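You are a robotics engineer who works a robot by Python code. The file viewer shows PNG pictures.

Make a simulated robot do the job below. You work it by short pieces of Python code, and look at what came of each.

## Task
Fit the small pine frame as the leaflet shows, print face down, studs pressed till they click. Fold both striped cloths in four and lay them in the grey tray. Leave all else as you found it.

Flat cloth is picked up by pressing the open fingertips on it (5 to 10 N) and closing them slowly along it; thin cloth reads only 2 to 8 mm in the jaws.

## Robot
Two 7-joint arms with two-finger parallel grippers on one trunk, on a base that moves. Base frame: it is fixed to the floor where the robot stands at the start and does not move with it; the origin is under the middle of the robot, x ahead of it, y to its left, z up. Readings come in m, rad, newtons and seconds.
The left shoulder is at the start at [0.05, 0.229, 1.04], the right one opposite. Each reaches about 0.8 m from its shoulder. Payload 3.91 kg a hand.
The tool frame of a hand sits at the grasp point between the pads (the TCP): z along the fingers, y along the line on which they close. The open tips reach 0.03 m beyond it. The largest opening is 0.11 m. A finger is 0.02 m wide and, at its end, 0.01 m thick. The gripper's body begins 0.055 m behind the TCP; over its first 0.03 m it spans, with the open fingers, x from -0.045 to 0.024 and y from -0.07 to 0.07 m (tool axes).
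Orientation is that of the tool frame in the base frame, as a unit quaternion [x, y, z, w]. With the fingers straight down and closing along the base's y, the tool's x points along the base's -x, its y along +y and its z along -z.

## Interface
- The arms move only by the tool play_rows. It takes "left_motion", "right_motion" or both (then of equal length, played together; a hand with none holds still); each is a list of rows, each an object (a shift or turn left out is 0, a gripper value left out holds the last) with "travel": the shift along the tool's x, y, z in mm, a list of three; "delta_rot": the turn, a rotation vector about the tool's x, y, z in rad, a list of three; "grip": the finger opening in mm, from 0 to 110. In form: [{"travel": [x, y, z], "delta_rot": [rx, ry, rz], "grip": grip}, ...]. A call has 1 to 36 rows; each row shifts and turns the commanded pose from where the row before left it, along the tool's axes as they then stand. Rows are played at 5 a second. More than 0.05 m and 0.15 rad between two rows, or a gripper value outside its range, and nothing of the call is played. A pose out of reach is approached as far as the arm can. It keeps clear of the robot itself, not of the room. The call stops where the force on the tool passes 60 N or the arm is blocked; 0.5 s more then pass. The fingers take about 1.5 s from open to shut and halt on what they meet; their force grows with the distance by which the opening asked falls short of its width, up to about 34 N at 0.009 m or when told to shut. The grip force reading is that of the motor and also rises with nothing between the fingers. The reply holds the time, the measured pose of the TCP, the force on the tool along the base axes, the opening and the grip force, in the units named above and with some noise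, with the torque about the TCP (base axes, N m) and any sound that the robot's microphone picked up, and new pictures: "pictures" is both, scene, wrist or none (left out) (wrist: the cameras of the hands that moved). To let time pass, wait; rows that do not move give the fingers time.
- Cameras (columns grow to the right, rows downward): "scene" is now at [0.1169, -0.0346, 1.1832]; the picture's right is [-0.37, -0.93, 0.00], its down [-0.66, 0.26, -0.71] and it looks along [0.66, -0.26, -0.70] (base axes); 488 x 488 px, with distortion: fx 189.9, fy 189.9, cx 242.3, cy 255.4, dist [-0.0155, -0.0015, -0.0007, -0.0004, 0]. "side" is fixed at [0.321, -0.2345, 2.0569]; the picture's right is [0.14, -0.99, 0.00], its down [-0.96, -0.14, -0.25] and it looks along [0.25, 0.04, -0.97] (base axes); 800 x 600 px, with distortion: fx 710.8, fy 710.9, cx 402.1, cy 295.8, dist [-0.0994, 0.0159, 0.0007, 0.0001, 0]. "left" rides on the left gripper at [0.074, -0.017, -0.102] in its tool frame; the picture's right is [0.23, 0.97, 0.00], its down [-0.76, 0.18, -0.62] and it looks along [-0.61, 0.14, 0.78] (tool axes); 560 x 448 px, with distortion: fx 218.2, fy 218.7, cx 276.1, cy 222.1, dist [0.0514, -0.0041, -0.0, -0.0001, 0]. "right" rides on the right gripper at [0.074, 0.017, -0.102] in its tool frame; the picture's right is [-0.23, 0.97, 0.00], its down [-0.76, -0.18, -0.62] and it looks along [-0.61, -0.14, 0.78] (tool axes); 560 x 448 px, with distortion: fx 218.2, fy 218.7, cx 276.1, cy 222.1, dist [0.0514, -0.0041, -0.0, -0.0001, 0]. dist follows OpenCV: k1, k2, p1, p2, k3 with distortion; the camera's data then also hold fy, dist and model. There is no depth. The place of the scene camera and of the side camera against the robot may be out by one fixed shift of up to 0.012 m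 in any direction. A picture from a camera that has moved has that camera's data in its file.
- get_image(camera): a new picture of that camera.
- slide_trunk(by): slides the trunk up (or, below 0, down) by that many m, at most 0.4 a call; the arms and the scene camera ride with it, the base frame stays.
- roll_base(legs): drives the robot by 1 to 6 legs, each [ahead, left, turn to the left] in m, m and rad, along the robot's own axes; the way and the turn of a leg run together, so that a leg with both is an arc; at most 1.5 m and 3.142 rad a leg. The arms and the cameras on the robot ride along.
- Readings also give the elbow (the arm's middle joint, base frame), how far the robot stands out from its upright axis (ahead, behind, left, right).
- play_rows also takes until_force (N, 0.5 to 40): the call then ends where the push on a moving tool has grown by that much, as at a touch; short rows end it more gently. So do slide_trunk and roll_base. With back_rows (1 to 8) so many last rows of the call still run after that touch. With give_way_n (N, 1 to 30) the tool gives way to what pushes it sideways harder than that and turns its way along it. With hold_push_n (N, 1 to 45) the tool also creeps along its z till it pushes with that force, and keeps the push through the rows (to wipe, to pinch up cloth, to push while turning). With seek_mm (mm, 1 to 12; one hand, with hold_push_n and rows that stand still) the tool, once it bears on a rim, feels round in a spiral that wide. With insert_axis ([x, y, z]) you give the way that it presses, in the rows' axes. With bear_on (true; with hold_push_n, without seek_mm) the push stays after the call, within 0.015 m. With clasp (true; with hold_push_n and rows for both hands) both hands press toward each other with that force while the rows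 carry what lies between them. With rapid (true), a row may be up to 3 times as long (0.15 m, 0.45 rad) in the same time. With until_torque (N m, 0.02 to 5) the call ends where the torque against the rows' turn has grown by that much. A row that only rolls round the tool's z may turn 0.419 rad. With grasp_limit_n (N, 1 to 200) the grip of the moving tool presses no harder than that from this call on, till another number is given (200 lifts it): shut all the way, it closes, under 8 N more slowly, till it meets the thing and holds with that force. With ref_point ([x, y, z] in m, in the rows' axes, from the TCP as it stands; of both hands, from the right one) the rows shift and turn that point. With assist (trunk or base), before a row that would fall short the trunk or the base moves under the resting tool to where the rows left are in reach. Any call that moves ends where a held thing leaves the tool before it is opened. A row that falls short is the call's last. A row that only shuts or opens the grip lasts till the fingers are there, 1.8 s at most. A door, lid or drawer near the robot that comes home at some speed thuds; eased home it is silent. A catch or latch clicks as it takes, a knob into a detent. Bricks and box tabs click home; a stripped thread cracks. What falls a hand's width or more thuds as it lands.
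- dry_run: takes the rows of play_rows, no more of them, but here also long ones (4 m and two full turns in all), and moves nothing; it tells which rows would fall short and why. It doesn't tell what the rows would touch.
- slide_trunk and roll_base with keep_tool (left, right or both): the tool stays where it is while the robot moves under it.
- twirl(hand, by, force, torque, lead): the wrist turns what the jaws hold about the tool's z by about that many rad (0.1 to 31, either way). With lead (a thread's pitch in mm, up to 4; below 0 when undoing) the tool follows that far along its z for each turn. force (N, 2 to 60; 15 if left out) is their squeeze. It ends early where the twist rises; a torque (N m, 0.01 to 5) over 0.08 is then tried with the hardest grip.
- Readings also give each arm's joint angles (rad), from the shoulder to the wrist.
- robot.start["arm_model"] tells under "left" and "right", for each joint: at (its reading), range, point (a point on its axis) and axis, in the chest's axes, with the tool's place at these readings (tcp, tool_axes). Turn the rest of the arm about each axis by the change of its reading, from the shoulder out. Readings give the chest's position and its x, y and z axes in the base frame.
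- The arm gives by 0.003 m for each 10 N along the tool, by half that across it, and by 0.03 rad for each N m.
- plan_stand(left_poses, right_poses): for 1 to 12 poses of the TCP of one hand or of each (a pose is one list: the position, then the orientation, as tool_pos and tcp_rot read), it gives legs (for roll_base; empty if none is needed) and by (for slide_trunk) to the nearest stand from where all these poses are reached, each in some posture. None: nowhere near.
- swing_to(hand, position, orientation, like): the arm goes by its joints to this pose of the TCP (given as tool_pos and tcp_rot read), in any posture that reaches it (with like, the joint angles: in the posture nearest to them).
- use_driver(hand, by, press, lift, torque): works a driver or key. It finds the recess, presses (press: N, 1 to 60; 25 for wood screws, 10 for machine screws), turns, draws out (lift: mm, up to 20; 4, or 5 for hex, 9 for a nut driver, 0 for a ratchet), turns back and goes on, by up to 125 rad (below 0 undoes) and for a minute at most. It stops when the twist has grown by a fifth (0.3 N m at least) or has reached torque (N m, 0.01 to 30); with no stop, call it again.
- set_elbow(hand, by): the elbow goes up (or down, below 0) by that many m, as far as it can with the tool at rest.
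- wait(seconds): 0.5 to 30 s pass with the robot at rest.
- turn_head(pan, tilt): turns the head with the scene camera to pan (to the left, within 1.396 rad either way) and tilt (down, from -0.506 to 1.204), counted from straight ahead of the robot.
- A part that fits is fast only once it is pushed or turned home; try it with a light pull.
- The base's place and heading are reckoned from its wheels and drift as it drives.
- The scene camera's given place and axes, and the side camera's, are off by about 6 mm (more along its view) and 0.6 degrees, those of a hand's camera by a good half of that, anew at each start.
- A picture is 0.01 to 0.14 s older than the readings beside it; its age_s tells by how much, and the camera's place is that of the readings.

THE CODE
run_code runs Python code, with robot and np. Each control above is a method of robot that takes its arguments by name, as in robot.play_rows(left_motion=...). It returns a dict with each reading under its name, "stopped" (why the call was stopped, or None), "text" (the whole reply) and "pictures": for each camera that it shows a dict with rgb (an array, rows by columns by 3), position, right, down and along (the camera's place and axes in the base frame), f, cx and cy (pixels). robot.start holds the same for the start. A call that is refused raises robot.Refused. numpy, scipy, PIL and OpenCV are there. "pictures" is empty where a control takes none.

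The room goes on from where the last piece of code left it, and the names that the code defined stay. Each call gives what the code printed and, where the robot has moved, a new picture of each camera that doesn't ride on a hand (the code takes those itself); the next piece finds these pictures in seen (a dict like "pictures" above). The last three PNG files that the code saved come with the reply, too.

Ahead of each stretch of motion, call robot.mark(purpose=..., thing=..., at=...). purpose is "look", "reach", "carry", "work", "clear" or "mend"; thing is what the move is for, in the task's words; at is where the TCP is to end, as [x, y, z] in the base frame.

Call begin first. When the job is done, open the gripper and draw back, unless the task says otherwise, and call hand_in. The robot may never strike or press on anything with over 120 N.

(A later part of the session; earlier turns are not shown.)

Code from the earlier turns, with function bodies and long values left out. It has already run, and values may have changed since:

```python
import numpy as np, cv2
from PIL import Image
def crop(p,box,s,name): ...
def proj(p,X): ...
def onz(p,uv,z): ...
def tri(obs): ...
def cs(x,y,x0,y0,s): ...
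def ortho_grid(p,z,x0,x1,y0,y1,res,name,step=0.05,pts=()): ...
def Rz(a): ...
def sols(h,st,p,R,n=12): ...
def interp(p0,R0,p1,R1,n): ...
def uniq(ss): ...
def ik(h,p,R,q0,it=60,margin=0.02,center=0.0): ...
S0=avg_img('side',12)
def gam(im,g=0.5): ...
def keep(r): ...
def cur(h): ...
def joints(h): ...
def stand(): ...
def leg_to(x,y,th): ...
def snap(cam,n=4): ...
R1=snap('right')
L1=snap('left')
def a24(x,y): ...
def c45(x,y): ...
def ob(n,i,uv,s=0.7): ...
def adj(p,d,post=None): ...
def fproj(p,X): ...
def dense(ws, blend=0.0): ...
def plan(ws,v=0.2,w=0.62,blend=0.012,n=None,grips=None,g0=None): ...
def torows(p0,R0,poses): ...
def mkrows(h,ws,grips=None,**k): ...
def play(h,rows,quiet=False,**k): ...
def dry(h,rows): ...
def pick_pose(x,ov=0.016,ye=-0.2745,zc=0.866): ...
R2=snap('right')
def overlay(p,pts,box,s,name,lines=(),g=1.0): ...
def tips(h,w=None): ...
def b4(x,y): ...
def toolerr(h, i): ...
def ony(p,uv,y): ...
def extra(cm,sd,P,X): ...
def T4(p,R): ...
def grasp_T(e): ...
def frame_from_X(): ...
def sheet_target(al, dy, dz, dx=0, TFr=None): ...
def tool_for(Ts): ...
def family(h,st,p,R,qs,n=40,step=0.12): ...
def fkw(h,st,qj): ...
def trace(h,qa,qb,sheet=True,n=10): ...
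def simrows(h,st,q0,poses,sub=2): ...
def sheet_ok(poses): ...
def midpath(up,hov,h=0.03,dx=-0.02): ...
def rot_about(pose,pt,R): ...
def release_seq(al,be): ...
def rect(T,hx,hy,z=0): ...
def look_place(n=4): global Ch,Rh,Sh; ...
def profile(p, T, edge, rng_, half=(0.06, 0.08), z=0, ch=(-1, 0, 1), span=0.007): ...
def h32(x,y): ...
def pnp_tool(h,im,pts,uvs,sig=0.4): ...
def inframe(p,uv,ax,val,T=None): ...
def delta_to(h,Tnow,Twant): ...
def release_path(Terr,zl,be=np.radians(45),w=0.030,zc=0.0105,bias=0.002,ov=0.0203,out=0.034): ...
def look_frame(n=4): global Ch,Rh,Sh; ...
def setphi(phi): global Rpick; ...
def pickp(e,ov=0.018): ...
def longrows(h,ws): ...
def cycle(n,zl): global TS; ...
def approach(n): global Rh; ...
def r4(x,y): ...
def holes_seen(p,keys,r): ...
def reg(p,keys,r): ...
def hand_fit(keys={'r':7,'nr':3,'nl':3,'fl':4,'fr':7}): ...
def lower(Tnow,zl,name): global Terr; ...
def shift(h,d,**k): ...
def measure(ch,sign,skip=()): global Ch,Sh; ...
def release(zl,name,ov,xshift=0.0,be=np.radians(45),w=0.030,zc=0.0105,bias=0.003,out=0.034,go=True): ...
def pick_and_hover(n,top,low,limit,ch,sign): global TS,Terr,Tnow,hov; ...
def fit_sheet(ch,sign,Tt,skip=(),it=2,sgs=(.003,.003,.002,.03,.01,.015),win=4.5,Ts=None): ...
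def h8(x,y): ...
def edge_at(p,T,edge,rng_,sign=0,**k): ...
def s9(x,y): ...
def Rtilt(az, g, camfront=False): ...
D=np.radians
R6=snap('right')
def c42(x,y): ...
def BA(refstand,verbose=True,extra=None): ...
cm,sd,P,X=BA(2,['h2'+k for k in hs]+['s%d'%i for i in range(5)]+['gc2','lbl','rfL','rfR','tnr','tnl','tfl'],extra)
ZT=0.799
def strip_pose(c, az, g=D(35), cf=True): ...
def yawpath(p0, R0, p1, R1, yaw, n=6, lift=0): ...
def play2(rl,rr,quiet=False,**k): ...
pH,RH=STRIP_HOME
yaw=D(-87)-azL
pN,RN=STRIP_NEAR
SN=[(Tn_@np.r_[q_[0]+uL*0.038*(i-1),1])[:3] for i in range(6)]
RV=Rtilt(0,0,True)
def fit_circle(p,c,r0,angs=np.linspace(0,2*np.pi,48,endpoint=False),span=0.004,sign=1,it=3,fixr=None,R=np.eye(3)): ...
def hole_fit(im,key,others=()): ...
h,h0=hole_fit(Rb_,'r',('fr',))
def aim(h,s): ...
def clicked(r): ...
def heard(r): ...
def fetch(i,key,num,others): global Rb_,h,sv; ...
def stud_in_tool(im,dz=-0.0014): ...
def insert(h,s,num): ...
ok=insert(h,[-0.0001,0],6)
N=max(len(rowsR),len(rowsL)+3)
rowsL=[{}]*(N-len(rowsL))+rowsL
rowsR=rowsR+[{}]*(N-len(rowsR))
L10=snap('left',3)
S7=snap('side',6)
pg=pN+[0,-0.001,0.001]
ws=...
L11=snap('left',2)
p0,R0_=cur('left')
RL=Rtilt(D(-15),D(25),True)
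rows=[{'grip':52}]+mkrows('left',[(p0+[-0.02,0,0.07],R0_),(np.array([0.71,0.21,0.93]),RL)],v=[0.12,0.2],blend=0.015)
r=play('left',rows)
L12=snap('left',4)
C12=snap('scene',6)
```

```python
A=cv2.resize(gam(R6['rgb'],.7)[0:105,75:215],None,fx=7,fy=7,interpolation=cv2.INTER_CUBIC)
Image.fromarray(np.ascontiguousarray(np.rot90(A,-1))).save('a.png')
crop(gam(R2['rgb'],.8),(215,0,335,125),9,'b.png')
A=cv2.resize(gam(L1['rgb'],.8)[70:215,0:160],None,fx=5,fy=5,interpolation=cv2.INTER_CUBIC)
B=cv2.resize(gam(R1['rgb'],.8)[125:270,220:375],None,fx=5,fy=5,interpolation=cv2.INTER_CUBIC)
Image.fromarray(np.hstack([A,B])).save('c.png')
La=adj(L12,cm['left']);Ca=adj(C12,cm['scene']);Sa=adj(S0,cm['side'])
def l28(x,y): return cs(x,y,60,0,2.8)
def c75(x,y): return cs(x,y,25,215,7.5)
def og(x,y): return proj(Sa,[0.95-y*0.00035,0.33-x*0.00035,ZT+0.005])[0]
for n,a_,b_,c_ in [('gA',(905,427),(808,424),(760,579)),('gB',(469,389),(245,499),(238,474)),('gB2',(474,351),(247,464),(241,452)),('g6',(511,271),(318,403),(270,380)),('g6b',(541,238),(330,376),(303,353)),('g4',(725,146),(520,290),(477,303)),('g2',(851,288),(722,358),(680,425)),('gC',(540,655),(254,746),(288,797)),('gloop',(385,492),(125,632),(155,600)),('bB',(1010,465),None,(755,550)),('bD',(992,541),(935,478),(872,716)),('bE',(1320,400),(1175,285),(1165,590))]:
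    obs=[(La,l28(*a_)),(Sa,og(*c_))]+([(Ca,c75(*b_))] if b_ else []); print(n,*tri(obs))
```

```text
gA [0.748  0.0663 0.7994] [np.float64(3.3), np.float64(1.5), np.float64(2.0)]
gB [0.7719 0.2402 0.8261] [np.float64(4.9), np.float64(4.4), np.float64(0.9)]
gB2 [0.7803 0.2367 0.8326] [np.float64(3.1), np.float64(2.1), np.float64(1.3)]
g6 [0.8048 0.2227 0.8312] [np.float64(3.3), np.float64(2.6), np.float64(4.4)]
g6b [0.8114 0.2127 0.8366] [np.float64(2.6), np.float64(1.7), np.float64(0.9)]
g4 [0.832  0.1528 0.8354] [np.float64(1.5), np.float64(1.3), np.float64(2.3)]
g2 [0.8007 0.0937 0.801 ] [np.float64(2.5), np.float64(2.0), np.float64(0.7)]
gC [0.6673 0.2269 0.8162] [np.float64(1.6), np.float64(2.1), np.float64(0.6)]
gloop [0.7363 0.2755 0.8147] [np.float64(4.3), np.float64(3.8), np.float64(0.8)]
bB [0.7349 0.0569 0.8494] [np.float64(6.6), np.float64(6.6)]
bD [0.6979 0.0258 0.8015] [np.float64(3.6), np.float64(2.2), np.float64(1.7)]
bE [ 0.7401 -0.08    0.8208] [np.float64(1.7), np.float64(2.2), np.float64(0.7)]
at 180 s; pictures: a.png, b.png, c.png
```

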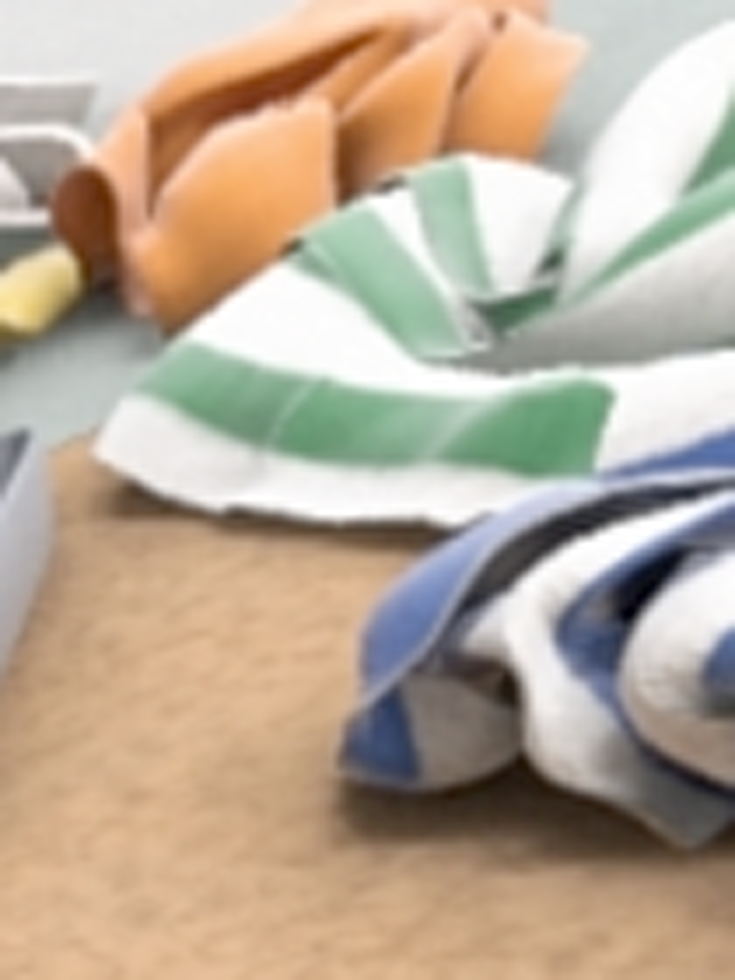

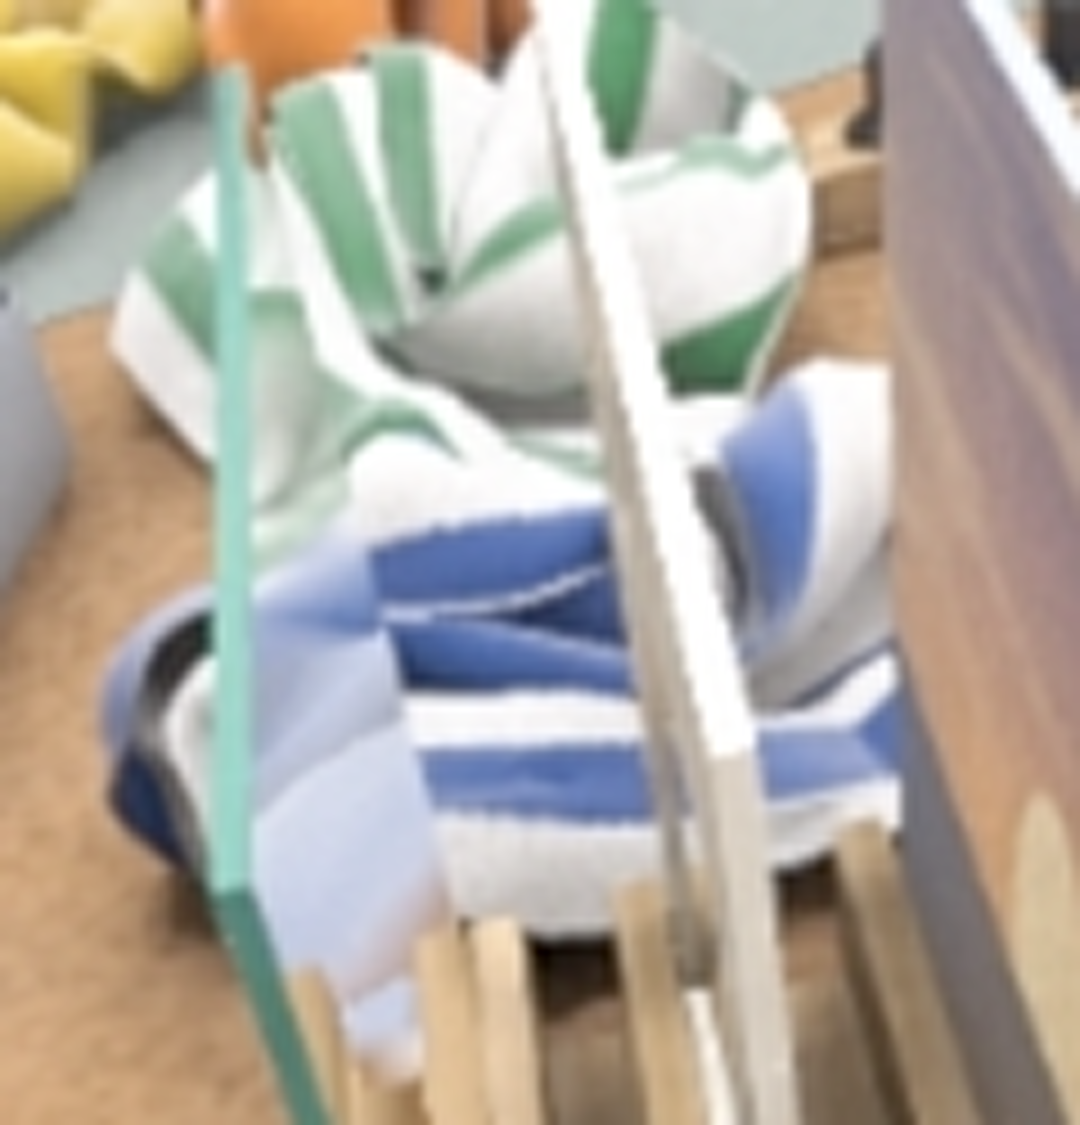

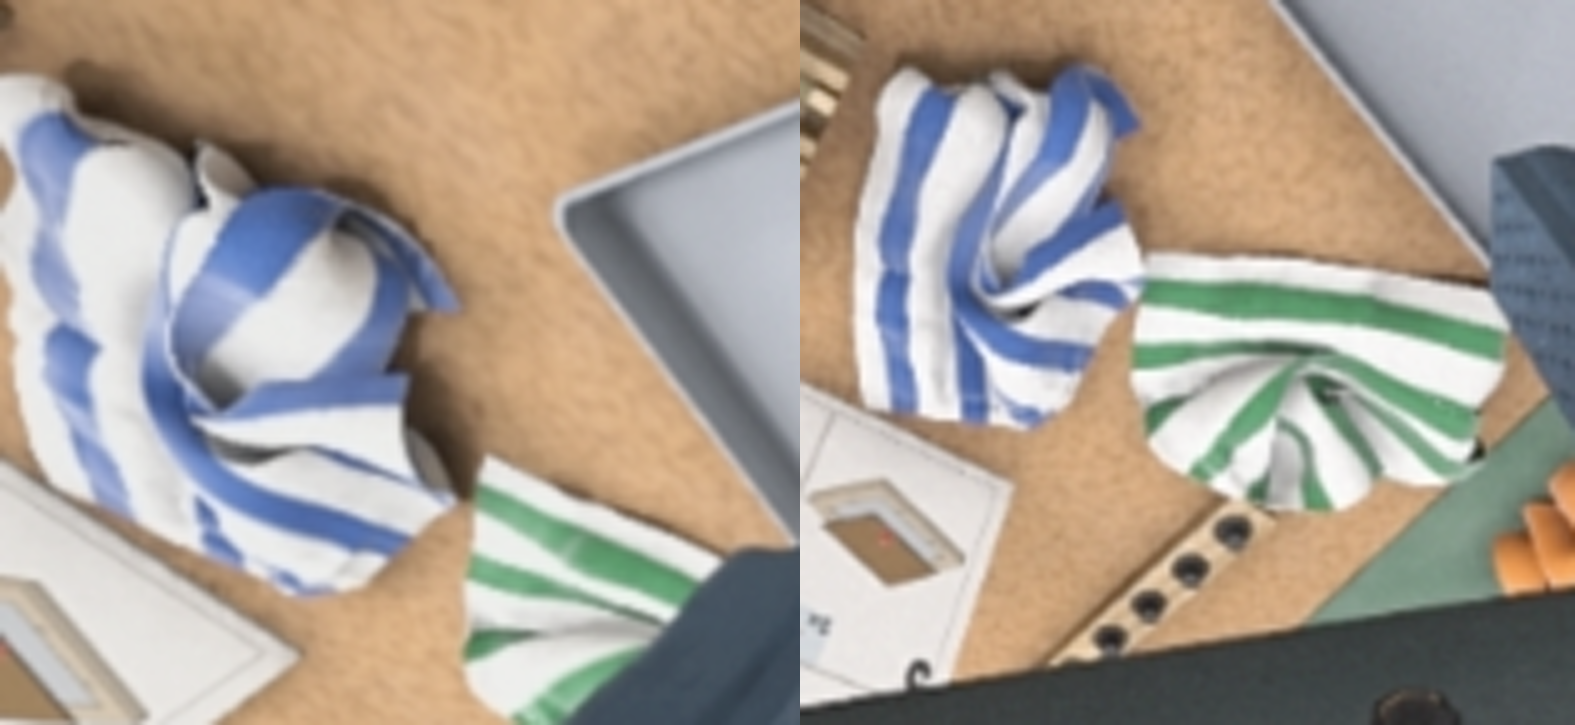

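```python
import inspect
S13=snap('side',4); C13=snap('scene',4); L13=snap('left',4)
Image.fromarray(S13['rgb'].astype(np.uint8)).save('s13.png')
crop(C13,(0,60,400,400),3,'c13.png')
crop(L13,(0,0,560,448),2,'l13.png')
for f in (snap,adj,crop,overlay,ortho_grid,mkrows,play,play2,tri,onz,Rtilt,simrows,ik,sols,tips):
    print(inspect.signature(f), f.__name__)
print(stand(), cur('left'), cur('right'))
```

```text
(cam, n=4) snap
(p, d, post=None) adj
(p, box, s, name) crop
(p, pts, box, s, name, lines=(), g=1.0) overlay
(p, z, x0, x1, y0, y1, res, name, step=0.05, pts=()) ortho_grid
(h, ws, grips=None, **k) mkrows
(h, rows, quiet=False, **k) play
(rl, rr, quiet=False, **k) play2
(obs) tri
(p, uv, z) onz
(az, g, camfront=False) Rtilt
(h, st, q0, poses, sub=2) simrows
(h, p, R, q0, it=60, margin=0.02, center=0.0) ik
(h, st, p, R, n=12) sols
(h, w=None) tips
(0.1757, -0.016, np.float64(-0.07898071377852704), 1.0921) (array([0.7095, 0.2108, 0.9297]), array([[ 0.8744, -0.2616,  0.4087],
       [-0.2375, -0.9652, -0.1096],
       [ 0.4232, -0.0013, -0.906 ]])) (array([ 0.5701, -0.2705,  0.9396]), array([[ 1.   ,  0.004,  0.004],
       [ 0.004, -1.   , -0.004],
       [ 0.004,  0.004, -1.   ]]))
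at 180 s; pictures: s13.png, c13.png, l13.png
```

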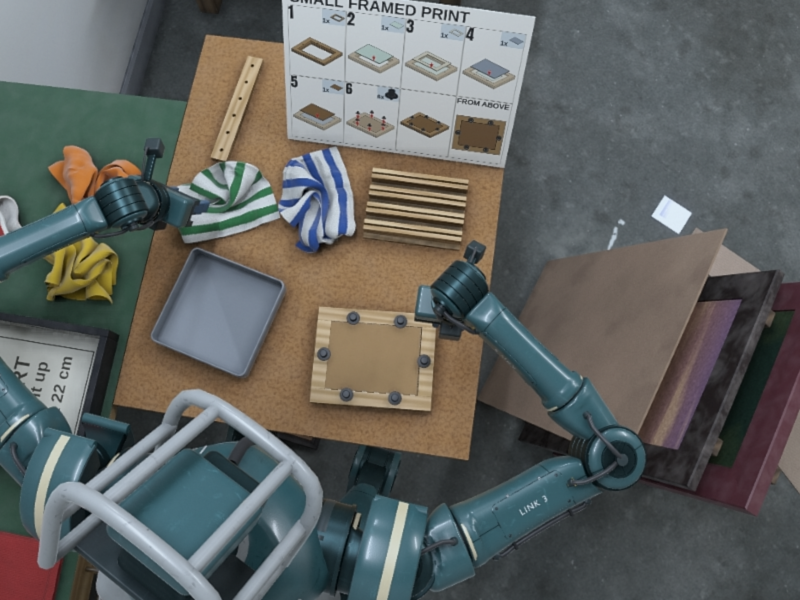

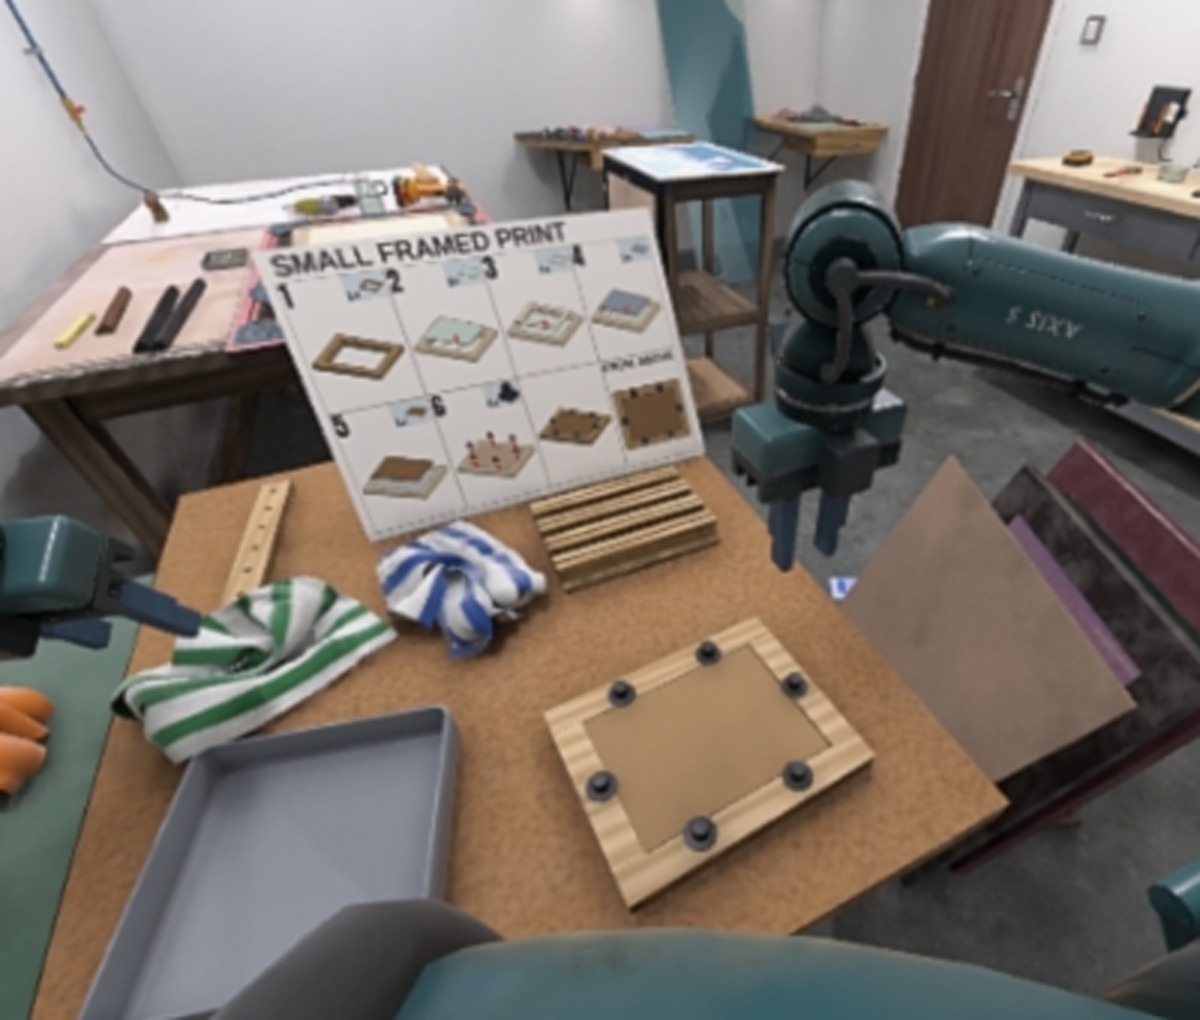

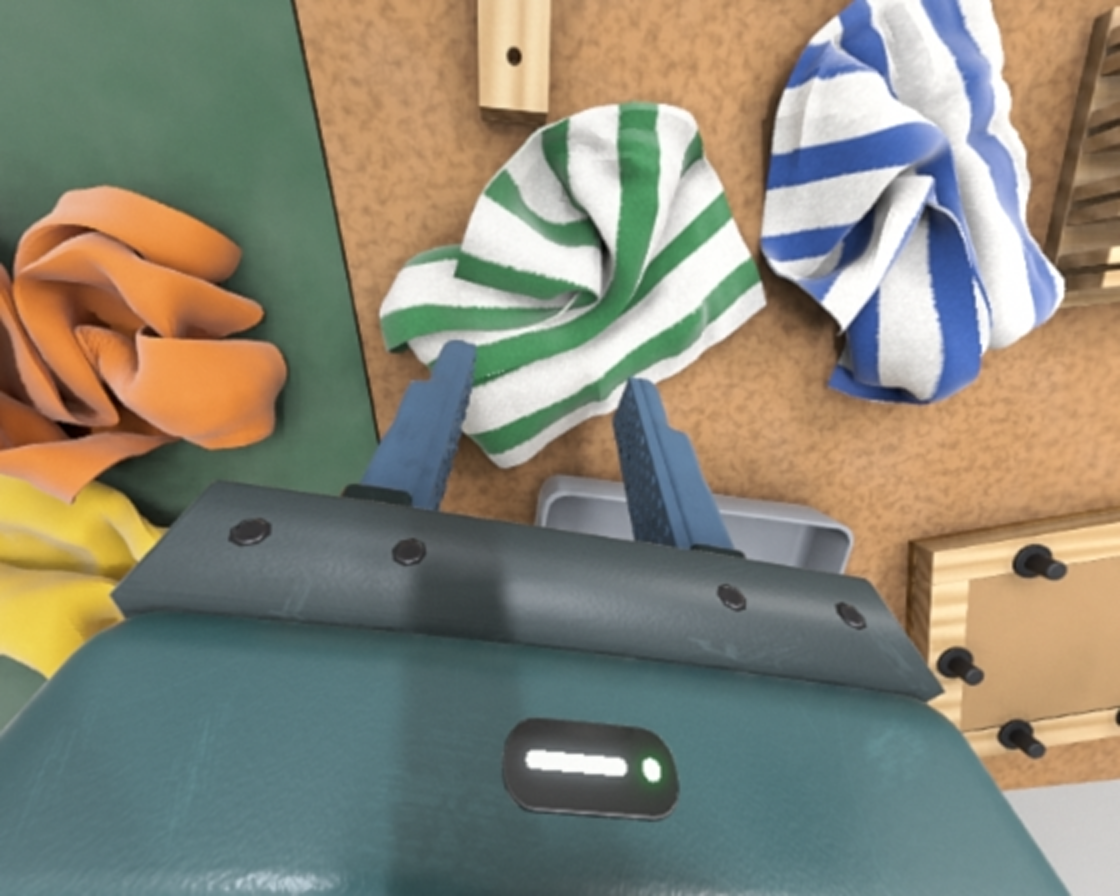

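```python
L13=snap('left',8)
crop(L13,(180,40,400,250),5,'a.png')
crop(L13,(370,0,545,215),5,'b.png')
C13=snap('scene',8)
crop(C13,(30,225,190,320),8,'c.png')
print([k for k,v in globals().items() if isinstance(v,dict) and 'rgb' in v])
print({k:(np.round(v['range'],2).tolist()) for k,v in enumerate(robot.start['arm_model']['left']['joints'])} if 'joints' in robot.start['arm_model']['left'] else robot.start['arm_model']['left'].keys())
```

```text
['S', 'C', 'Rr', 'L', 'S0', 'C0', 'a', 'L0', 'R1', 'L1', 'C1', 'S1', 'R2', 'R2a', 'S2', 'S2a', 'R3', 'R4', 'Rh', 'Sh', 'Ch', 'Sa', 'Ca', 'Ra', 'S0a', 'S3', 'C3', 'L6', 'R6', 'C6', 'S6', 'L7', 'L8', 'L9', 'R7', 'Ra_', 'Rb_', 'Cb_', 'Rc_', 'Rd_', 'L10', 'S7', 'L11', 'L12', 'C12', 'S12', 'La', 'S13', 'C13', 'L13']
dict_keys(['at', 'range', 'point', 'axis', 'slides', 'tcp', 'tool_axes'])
at 180 s; pictures: a.png, b.png, c.png
```

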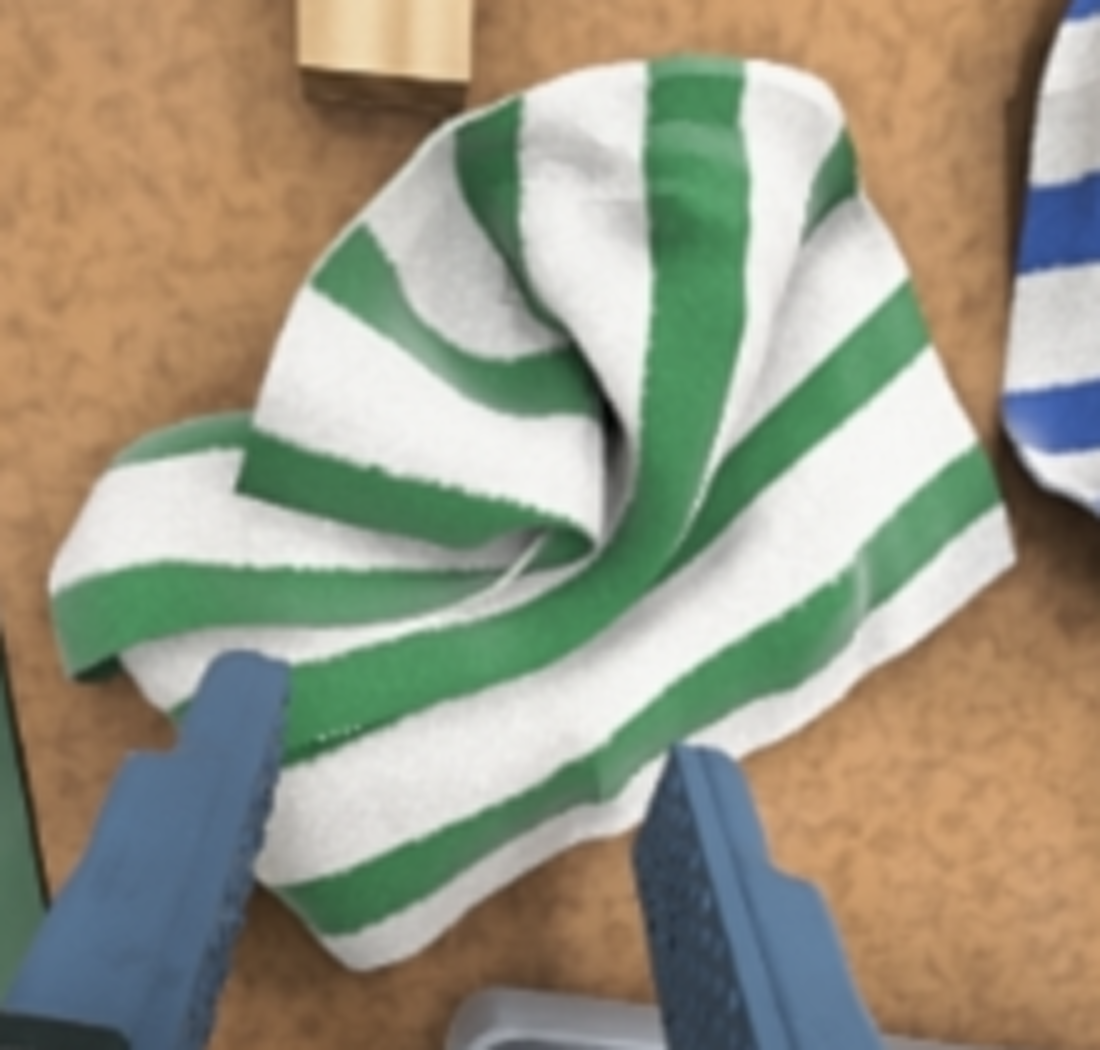

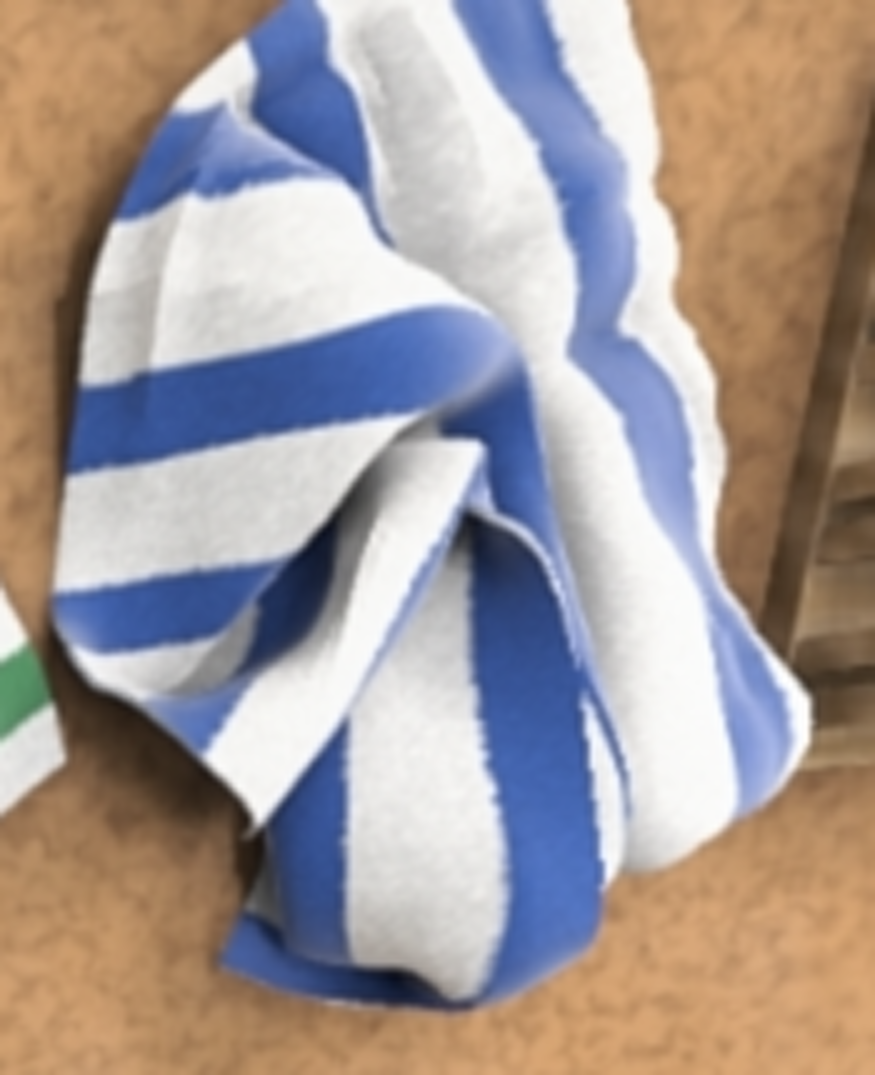

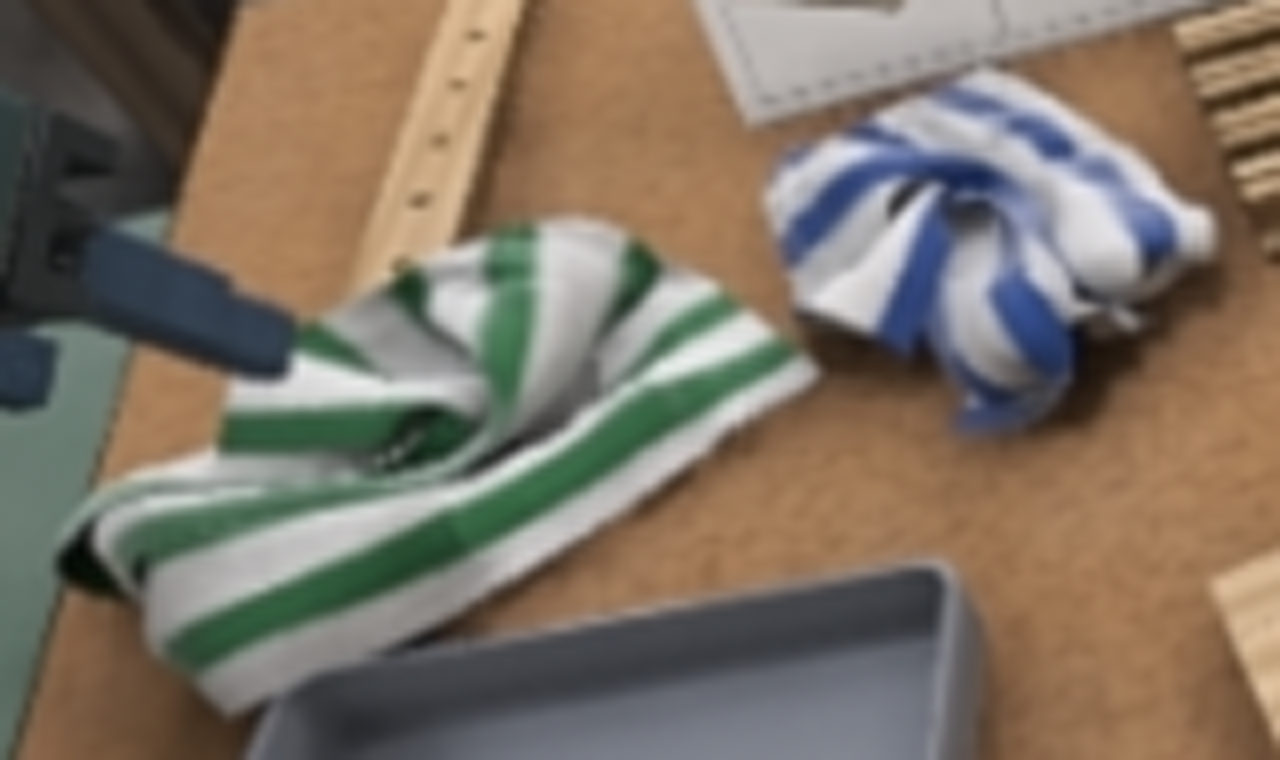

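```python
La=adj(L13,cm['left']); Ca=adj(C13,cm['scene']); Sa=adj(S13,cm['side'])
names=['B','7u','6a','6b','5a','5b','4a','4b','3a','3b','2a','2b','1a','1b','A','C','C1a','C1b','Dl']
l=[(238,490),(252,428),(312,283),(366,226),(455,128),(522,98),(648,62),(745,60),(845,125),(860,195),(908,280),(932,345),(978,443),(1003,503),(1015,560),(362,972),(325,932),(275,888),(75,678)]
c=[(220,450),(222,415),(295,350),(312,325),(385,290),(410,262),(495,235),(535,228),(630,240),(660,268),(722,295),(738,310),(782,338),(798,355),(820,375),(232,716),(195,678),(165,650),(62,570)]
E={}
prev=None
for n,a_,b_ in zip(names,l,c):
    r=tri([(La,cs(a_[0],a_[1],180,40,5)),(Ca,cs(b_[0],b_[1],30,225,8))])
    p=r[0] if isinstance(r,tuple) else r
    E[n]=p
    print(n,np.round(p,4), np.round(r[1],4) if isinstance(r,tuple) else '', None if prev is None else round(np.linalg.norm(p-prev),4))
    prev=p
print(np.round(robot.start['arm_model']['left']['range'],2)); print(np.round(robot.start['arm_model']['right']['range'],2))
crop(S0,(160,135,370,265),6,'a.png')
crop(L12,(0,0,560,448),2,'b.png')
crop(L11,(0,0,560,448),2,'c.png')
print(La['position'],Ca['position'],L12['position'],L11['position'])
```

```text
B [0.7699 0.2408 0.8276] [2.5 2.5] None
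7u [0.7791 0.2369 0.8342] [1.6 1.6] 0.0119
6a [0.804  0.222  0.8313] [3.3 3.3] 0.0292
6b [0.8099 0.2132 0.8362] [1.2 1.2] 0.0117
5a [0.8264 0.1958 0.83  ] [1.1 1.1] 0.0247
5b [0.8277 0.1843 0.8375] [1.4 1.4] 0.0137
4a [0.8347 0.1602 0.8332] [2.4 2.4] 0.0254
4b [0.832  0.1451 0.8351] [0.3 0.3] 0.0155
3a [0.8275 0.1201 0.821 ] [1.2 1.2] 0.029
3b [0.8183 0.1135 0.8122] [0.6 0.6] 0.0143
2a [0.8059 0.0972 0.801 ] [1. 1.] 0.0233
2b [0.7929 0.0917 0.8023] [1.3 1.3] 0.0142
1a [0.773  0.0786 0.7998] [1.5 1.5] 0.024
1b [0.7596 0.0731 0.8016] [1.3 1.3] 0.0146
A [0.7475 0.0676 0.7995] [2. 2.] 0.0135
C [0.667  0.2281 0.8165] [1. 1.] 0.1804
C1a [0.6791 0.2349 0.8239] [1.1 1.1] 0.0157
C1b [0.6908 0.2434 0.8269] [2. 2.] 0.0148
Dl [0.7365 0.2769 0.8283] [1.9 1.9] 0.0567
[[-1.15  2.97]
 [-0.4   2.57]
 [-2.57  2.57]
 [ 0.03  2.51]
 [-2.86  2.86]
 [-2.01  2.01]
 [-3.    3.  ]]
[[-1.15  2.97]
 [-0.4   2.57]
 [-2.57  2.57]
 [ 0.03  2.51]
 [-2.86  2.86]
 [-2.01  2.01]
 [-3.    3.  ]]
[0.7385 0.2189 1.0571] [ 0.2895 -0.0603  1.2225] [0.7367 0.2206 1.0532] [0.9382 0.219  0.9609]
at 180 s; pictures: a.png, b.png, c.png
```

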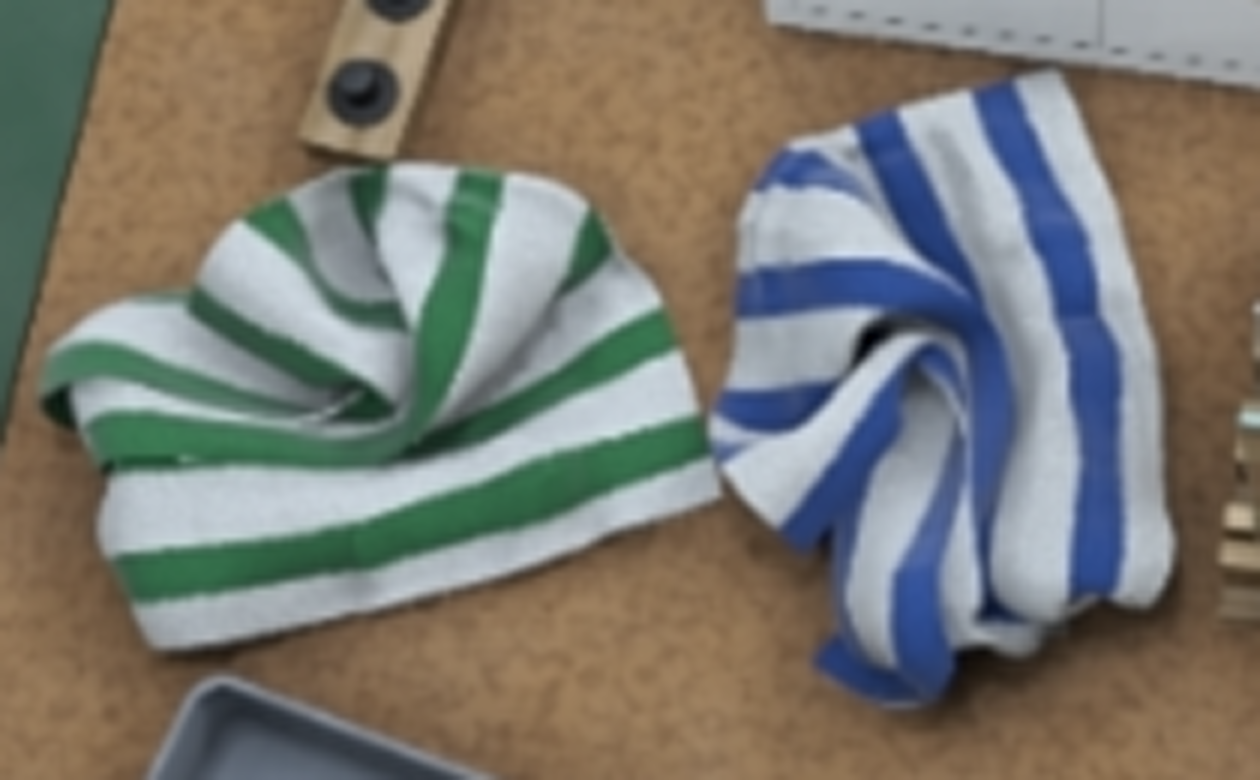

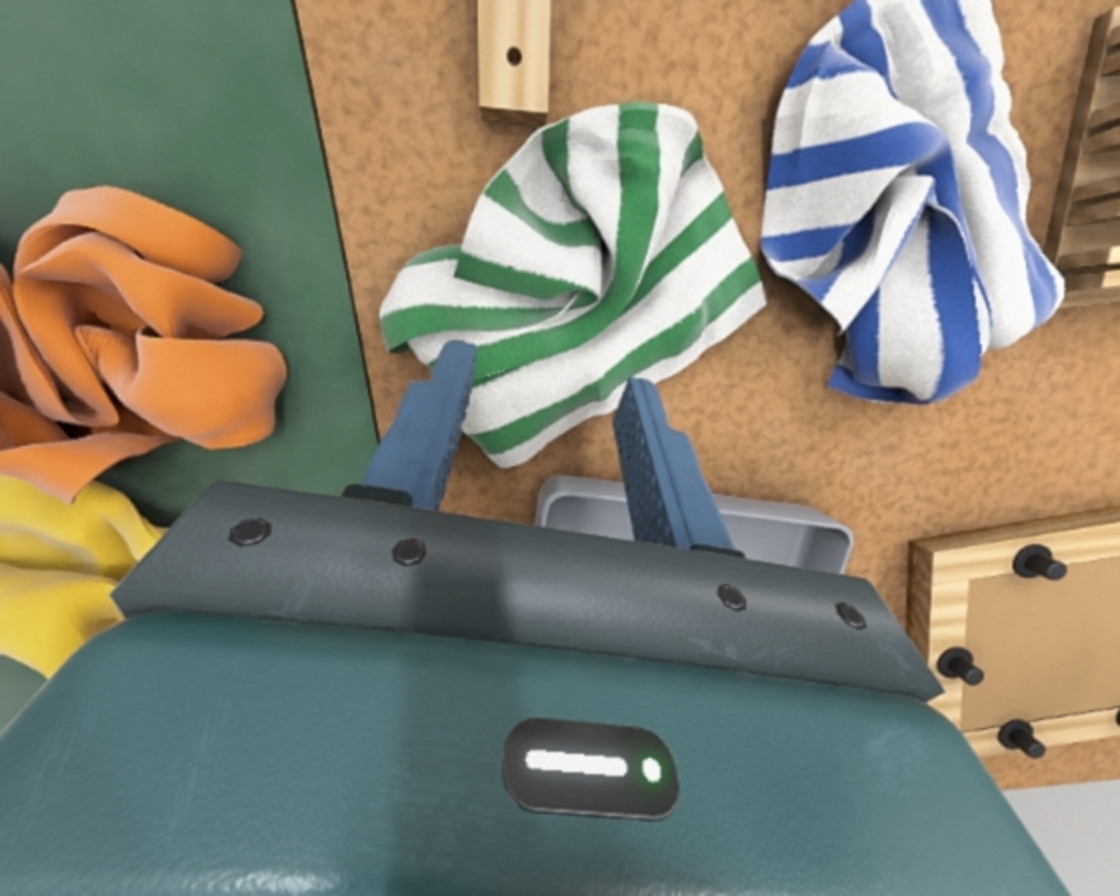

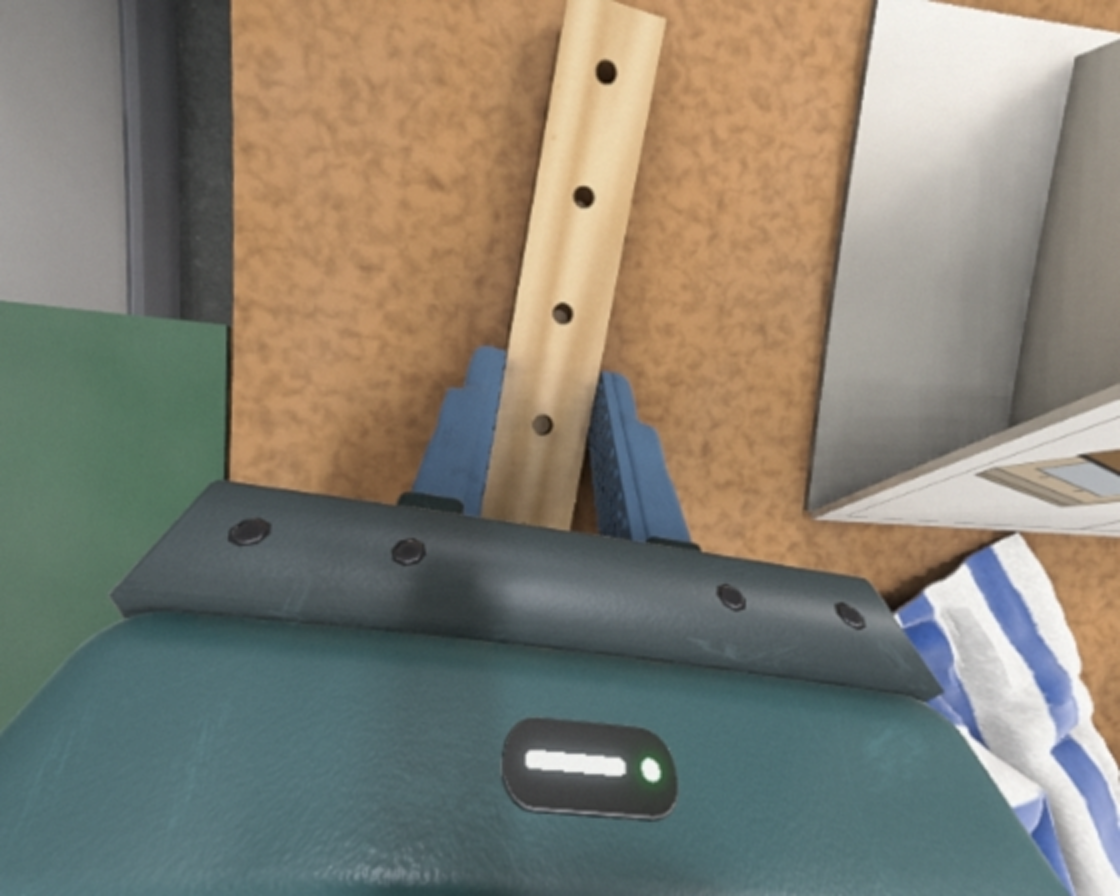

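```python
def az(a): return np.array([np.cos(D(a)),np.sin(D(a)),0.])
def RH(a,t=0.): 
    # camera toward azimuth a (deg), fingers leaning t deg toward that azimuth
    return Rtilt(D(a),D(t),True) if abs(t)>1e-6 else Rz(D(a))@RV
print(np.round(RH(0,1e-3),3),np.round(RV,3),np.round(RH(70),3))
gB=np.array([0.7794,0.2203,0.851]); RB=RH(70)
rows=mkrows('left',[(gB+[0,0,0.036],RB)],grips=[44],v=0.12)
print(len(rows)); print(dry('left',rows))
p0,R0=cur('left')
ps=interp(p0,R0,gB+[0,0,0.036],RB,10)
o=simrows('left',stand(),joints('left'),ps+[(gB,RB)])
print(o[-1] if isinstance(o,list) else o)
gA=np.array([0.7648,0.091,0.829]); RA=RH(-65)
for th in (8,12,16):
  for zc in (1.09,1.03):
    st=(0.178,-0.006,D(th),zc)
    p0,R0=cur('right')
    s=sols('right',st,gA,RA,16)
    print(th,zc,[np.round(q if not isinstance(q,tuple) else q[-1],2) for q in uniq(s)][:4])
```

```text
[[ 1.  0.  0.]
 [ 0. -1.  0.]
 [ 0.  0. -1.]] [[ 1.  0.  0.]
 [ 0. -1.  0.]
 [ 0.  0. -1.]] [[ 0.342  0.94   0.   ]
 [ 0.94  -0.342  0.   ]
 [ 0.     0.    -1.   ]]
15
15 rows: every row is in reach
None
(array([[ 1.8559,  0.9995, -1.9077,  1.8437, -1.7292,  1.142 ,  0.856 ],
       [ 1.8456,  0.9573, -1.9083,  1.7878, -1.7083,  1.1763,  0.9848],
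       [ 1.8339,  0.9155, -1.9079,  1.7256, -1.6799,  1.2092,  1.1048],
       [ 1.8205,  0.8743, -1.9067,  1.6574, -1.6453,  1.2407,  1.2167],
       [ 1.8055,  0.8338, -1.9047,  1.5835, -1.606 ,  1.2708,  1.3214],
       [ 1.7889,  0.794 , -1.9019,  1.504 , -1.563 ,  1.2997,  1.4197],
       [ 1.7705,  0.7547, -1.8983,  1.4193, -1.5173,  1.3278,  1.5124],
       [ 1.7505,  0.7158, -1.8937,  1.3292, -1.4699,  1.3554,  1.6001],
       [ 1.7289,  0.6768, -1.8883,  1.2339, -1.4215,  1.3827,  1.6836],
       [ 1.7055,  0.6372, -1.8818,  1.1328, -1.3728,  1.4102,  1.7633],
       [ 1.6434,  0.6276, -1.8958,  1.1175, -1.3906,  1.3445,  1.7604]]), np.float64(1.4604025298141658e-05))
8 1.09 [array([ 1.45, -0.17, -1.59,  0.5 , -1.63,  1.46,  1.95]), array([ 1.44, -0.17, -1.56,  0.5 ,  1.48, -1.47, -1.19]), array([ 1.24, -0.25, -0.75,  0.5 ,  0.63, -1.66, -1.3 ])]
8 1.03 [array([ 1.53, -0.14, -1.51,  0.57, -1.64,  1.57,  1.98]), array([ 1.56, -0.14, -1.6 ,  0.57,  1.59, -1.55, -1.16]), array([ 1.32, -0.25, -0.71,  0.57,  0.64, -1.79, -1.28])]
12 1.09 [array([ 1.41,  0.  , -1.49,  0.72,  1.41, -1.5 , -1.08]), array([ 1.4 ,  0.  , -1.45,  0.72, -1.77,  1.52,  2.06])]
12 1.03 [array([ 1.55,  0.02, -1.57,  0.77, -1.59,  1.56,  2.09]), array([ 1.57,  0.02, -1.62,  0.77,  1.6 , -1.54, -1.05])]
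16 1.09 [array([ 1.46,  0.15, -1.62,  0.88,  1.53, -1.45, -0.99]), array([ 1.55,  0.13, -1.83,  0.88, -1.42,  1.36,  2.15]), array([ 1.03, -0.13, -0.41,  0.88,  0.29, -1.88, -1.31]), array([ 0.99, -0.38,  0.14,  0.88,  2.8 ,  1.87,  1.55])]
16 1.03 [array([ 1.67,  0.15, -1.83,  0.92, -1.34,  1.43,  2.16]), array([ 1.6 ,  0.16, -1.69,  0.92,  1.67, -1.5 , -0.97])]
at 180 s; pictures: scene, side
```

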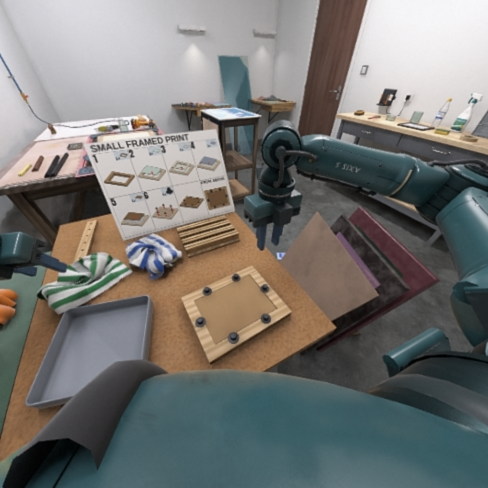

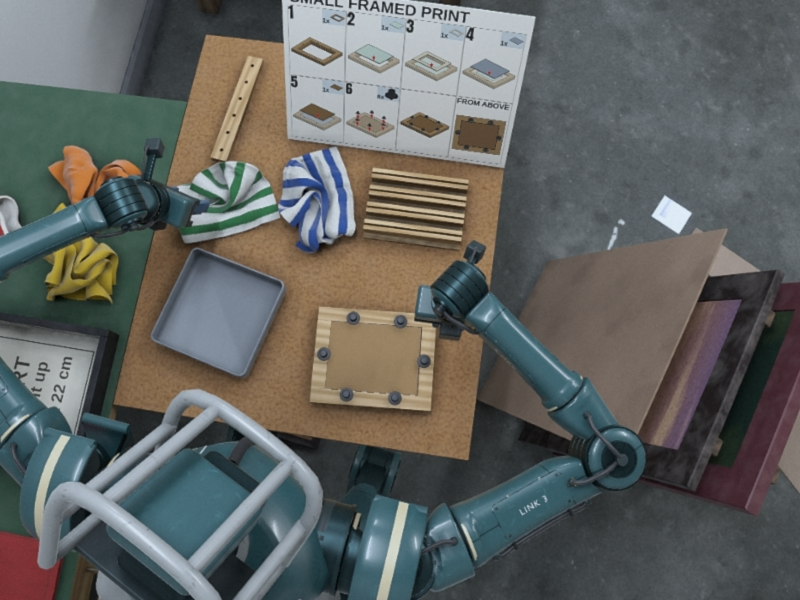

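```python
robot.mark(purpose='reach',thing='green striped cloth',at=gB.tolist())
r=play('left',rows)
L14=snap('left',6); C14=snap('scene',6)
La2=adj(L14,cm['left']); Ca2=adj(C14,cm['scene'])
pts=[E[k] for k in ('B','7u','6a','6b','5a','5b','A','C','Dl')]
overlay(La2,pts,(130,60,430,300),4,'a.png')
overlay(Ca2,pts,(30,225,190,320),8,'b.png')
print(cur('left'))
```

```text
t 183.4 stopped: None
  left pos [0.7799 0.2201 0.8877] z [-0.003 -0.002 -1.   ] F [0.2, -0.2, 0.5] T [0.02, 0.02, 0.0] w 0.0456 gf 0.1 q [ 1.71  0.63 -1.89  1.13 -1.36  1.41  1.76]
  > left joints allow a turn about the tool's z of: [4.712, -1.222]
(array([0.7799, 0.2201, 0.8877]), array([[ 0.3386,  0.9409, -0.0033],
       [ 0.9409, -0.3386, -0.0023],
       [-0.0033, -0.0023, -1.    ]]))
at 183 s; pictures: scene, side, a.png, b.png
```

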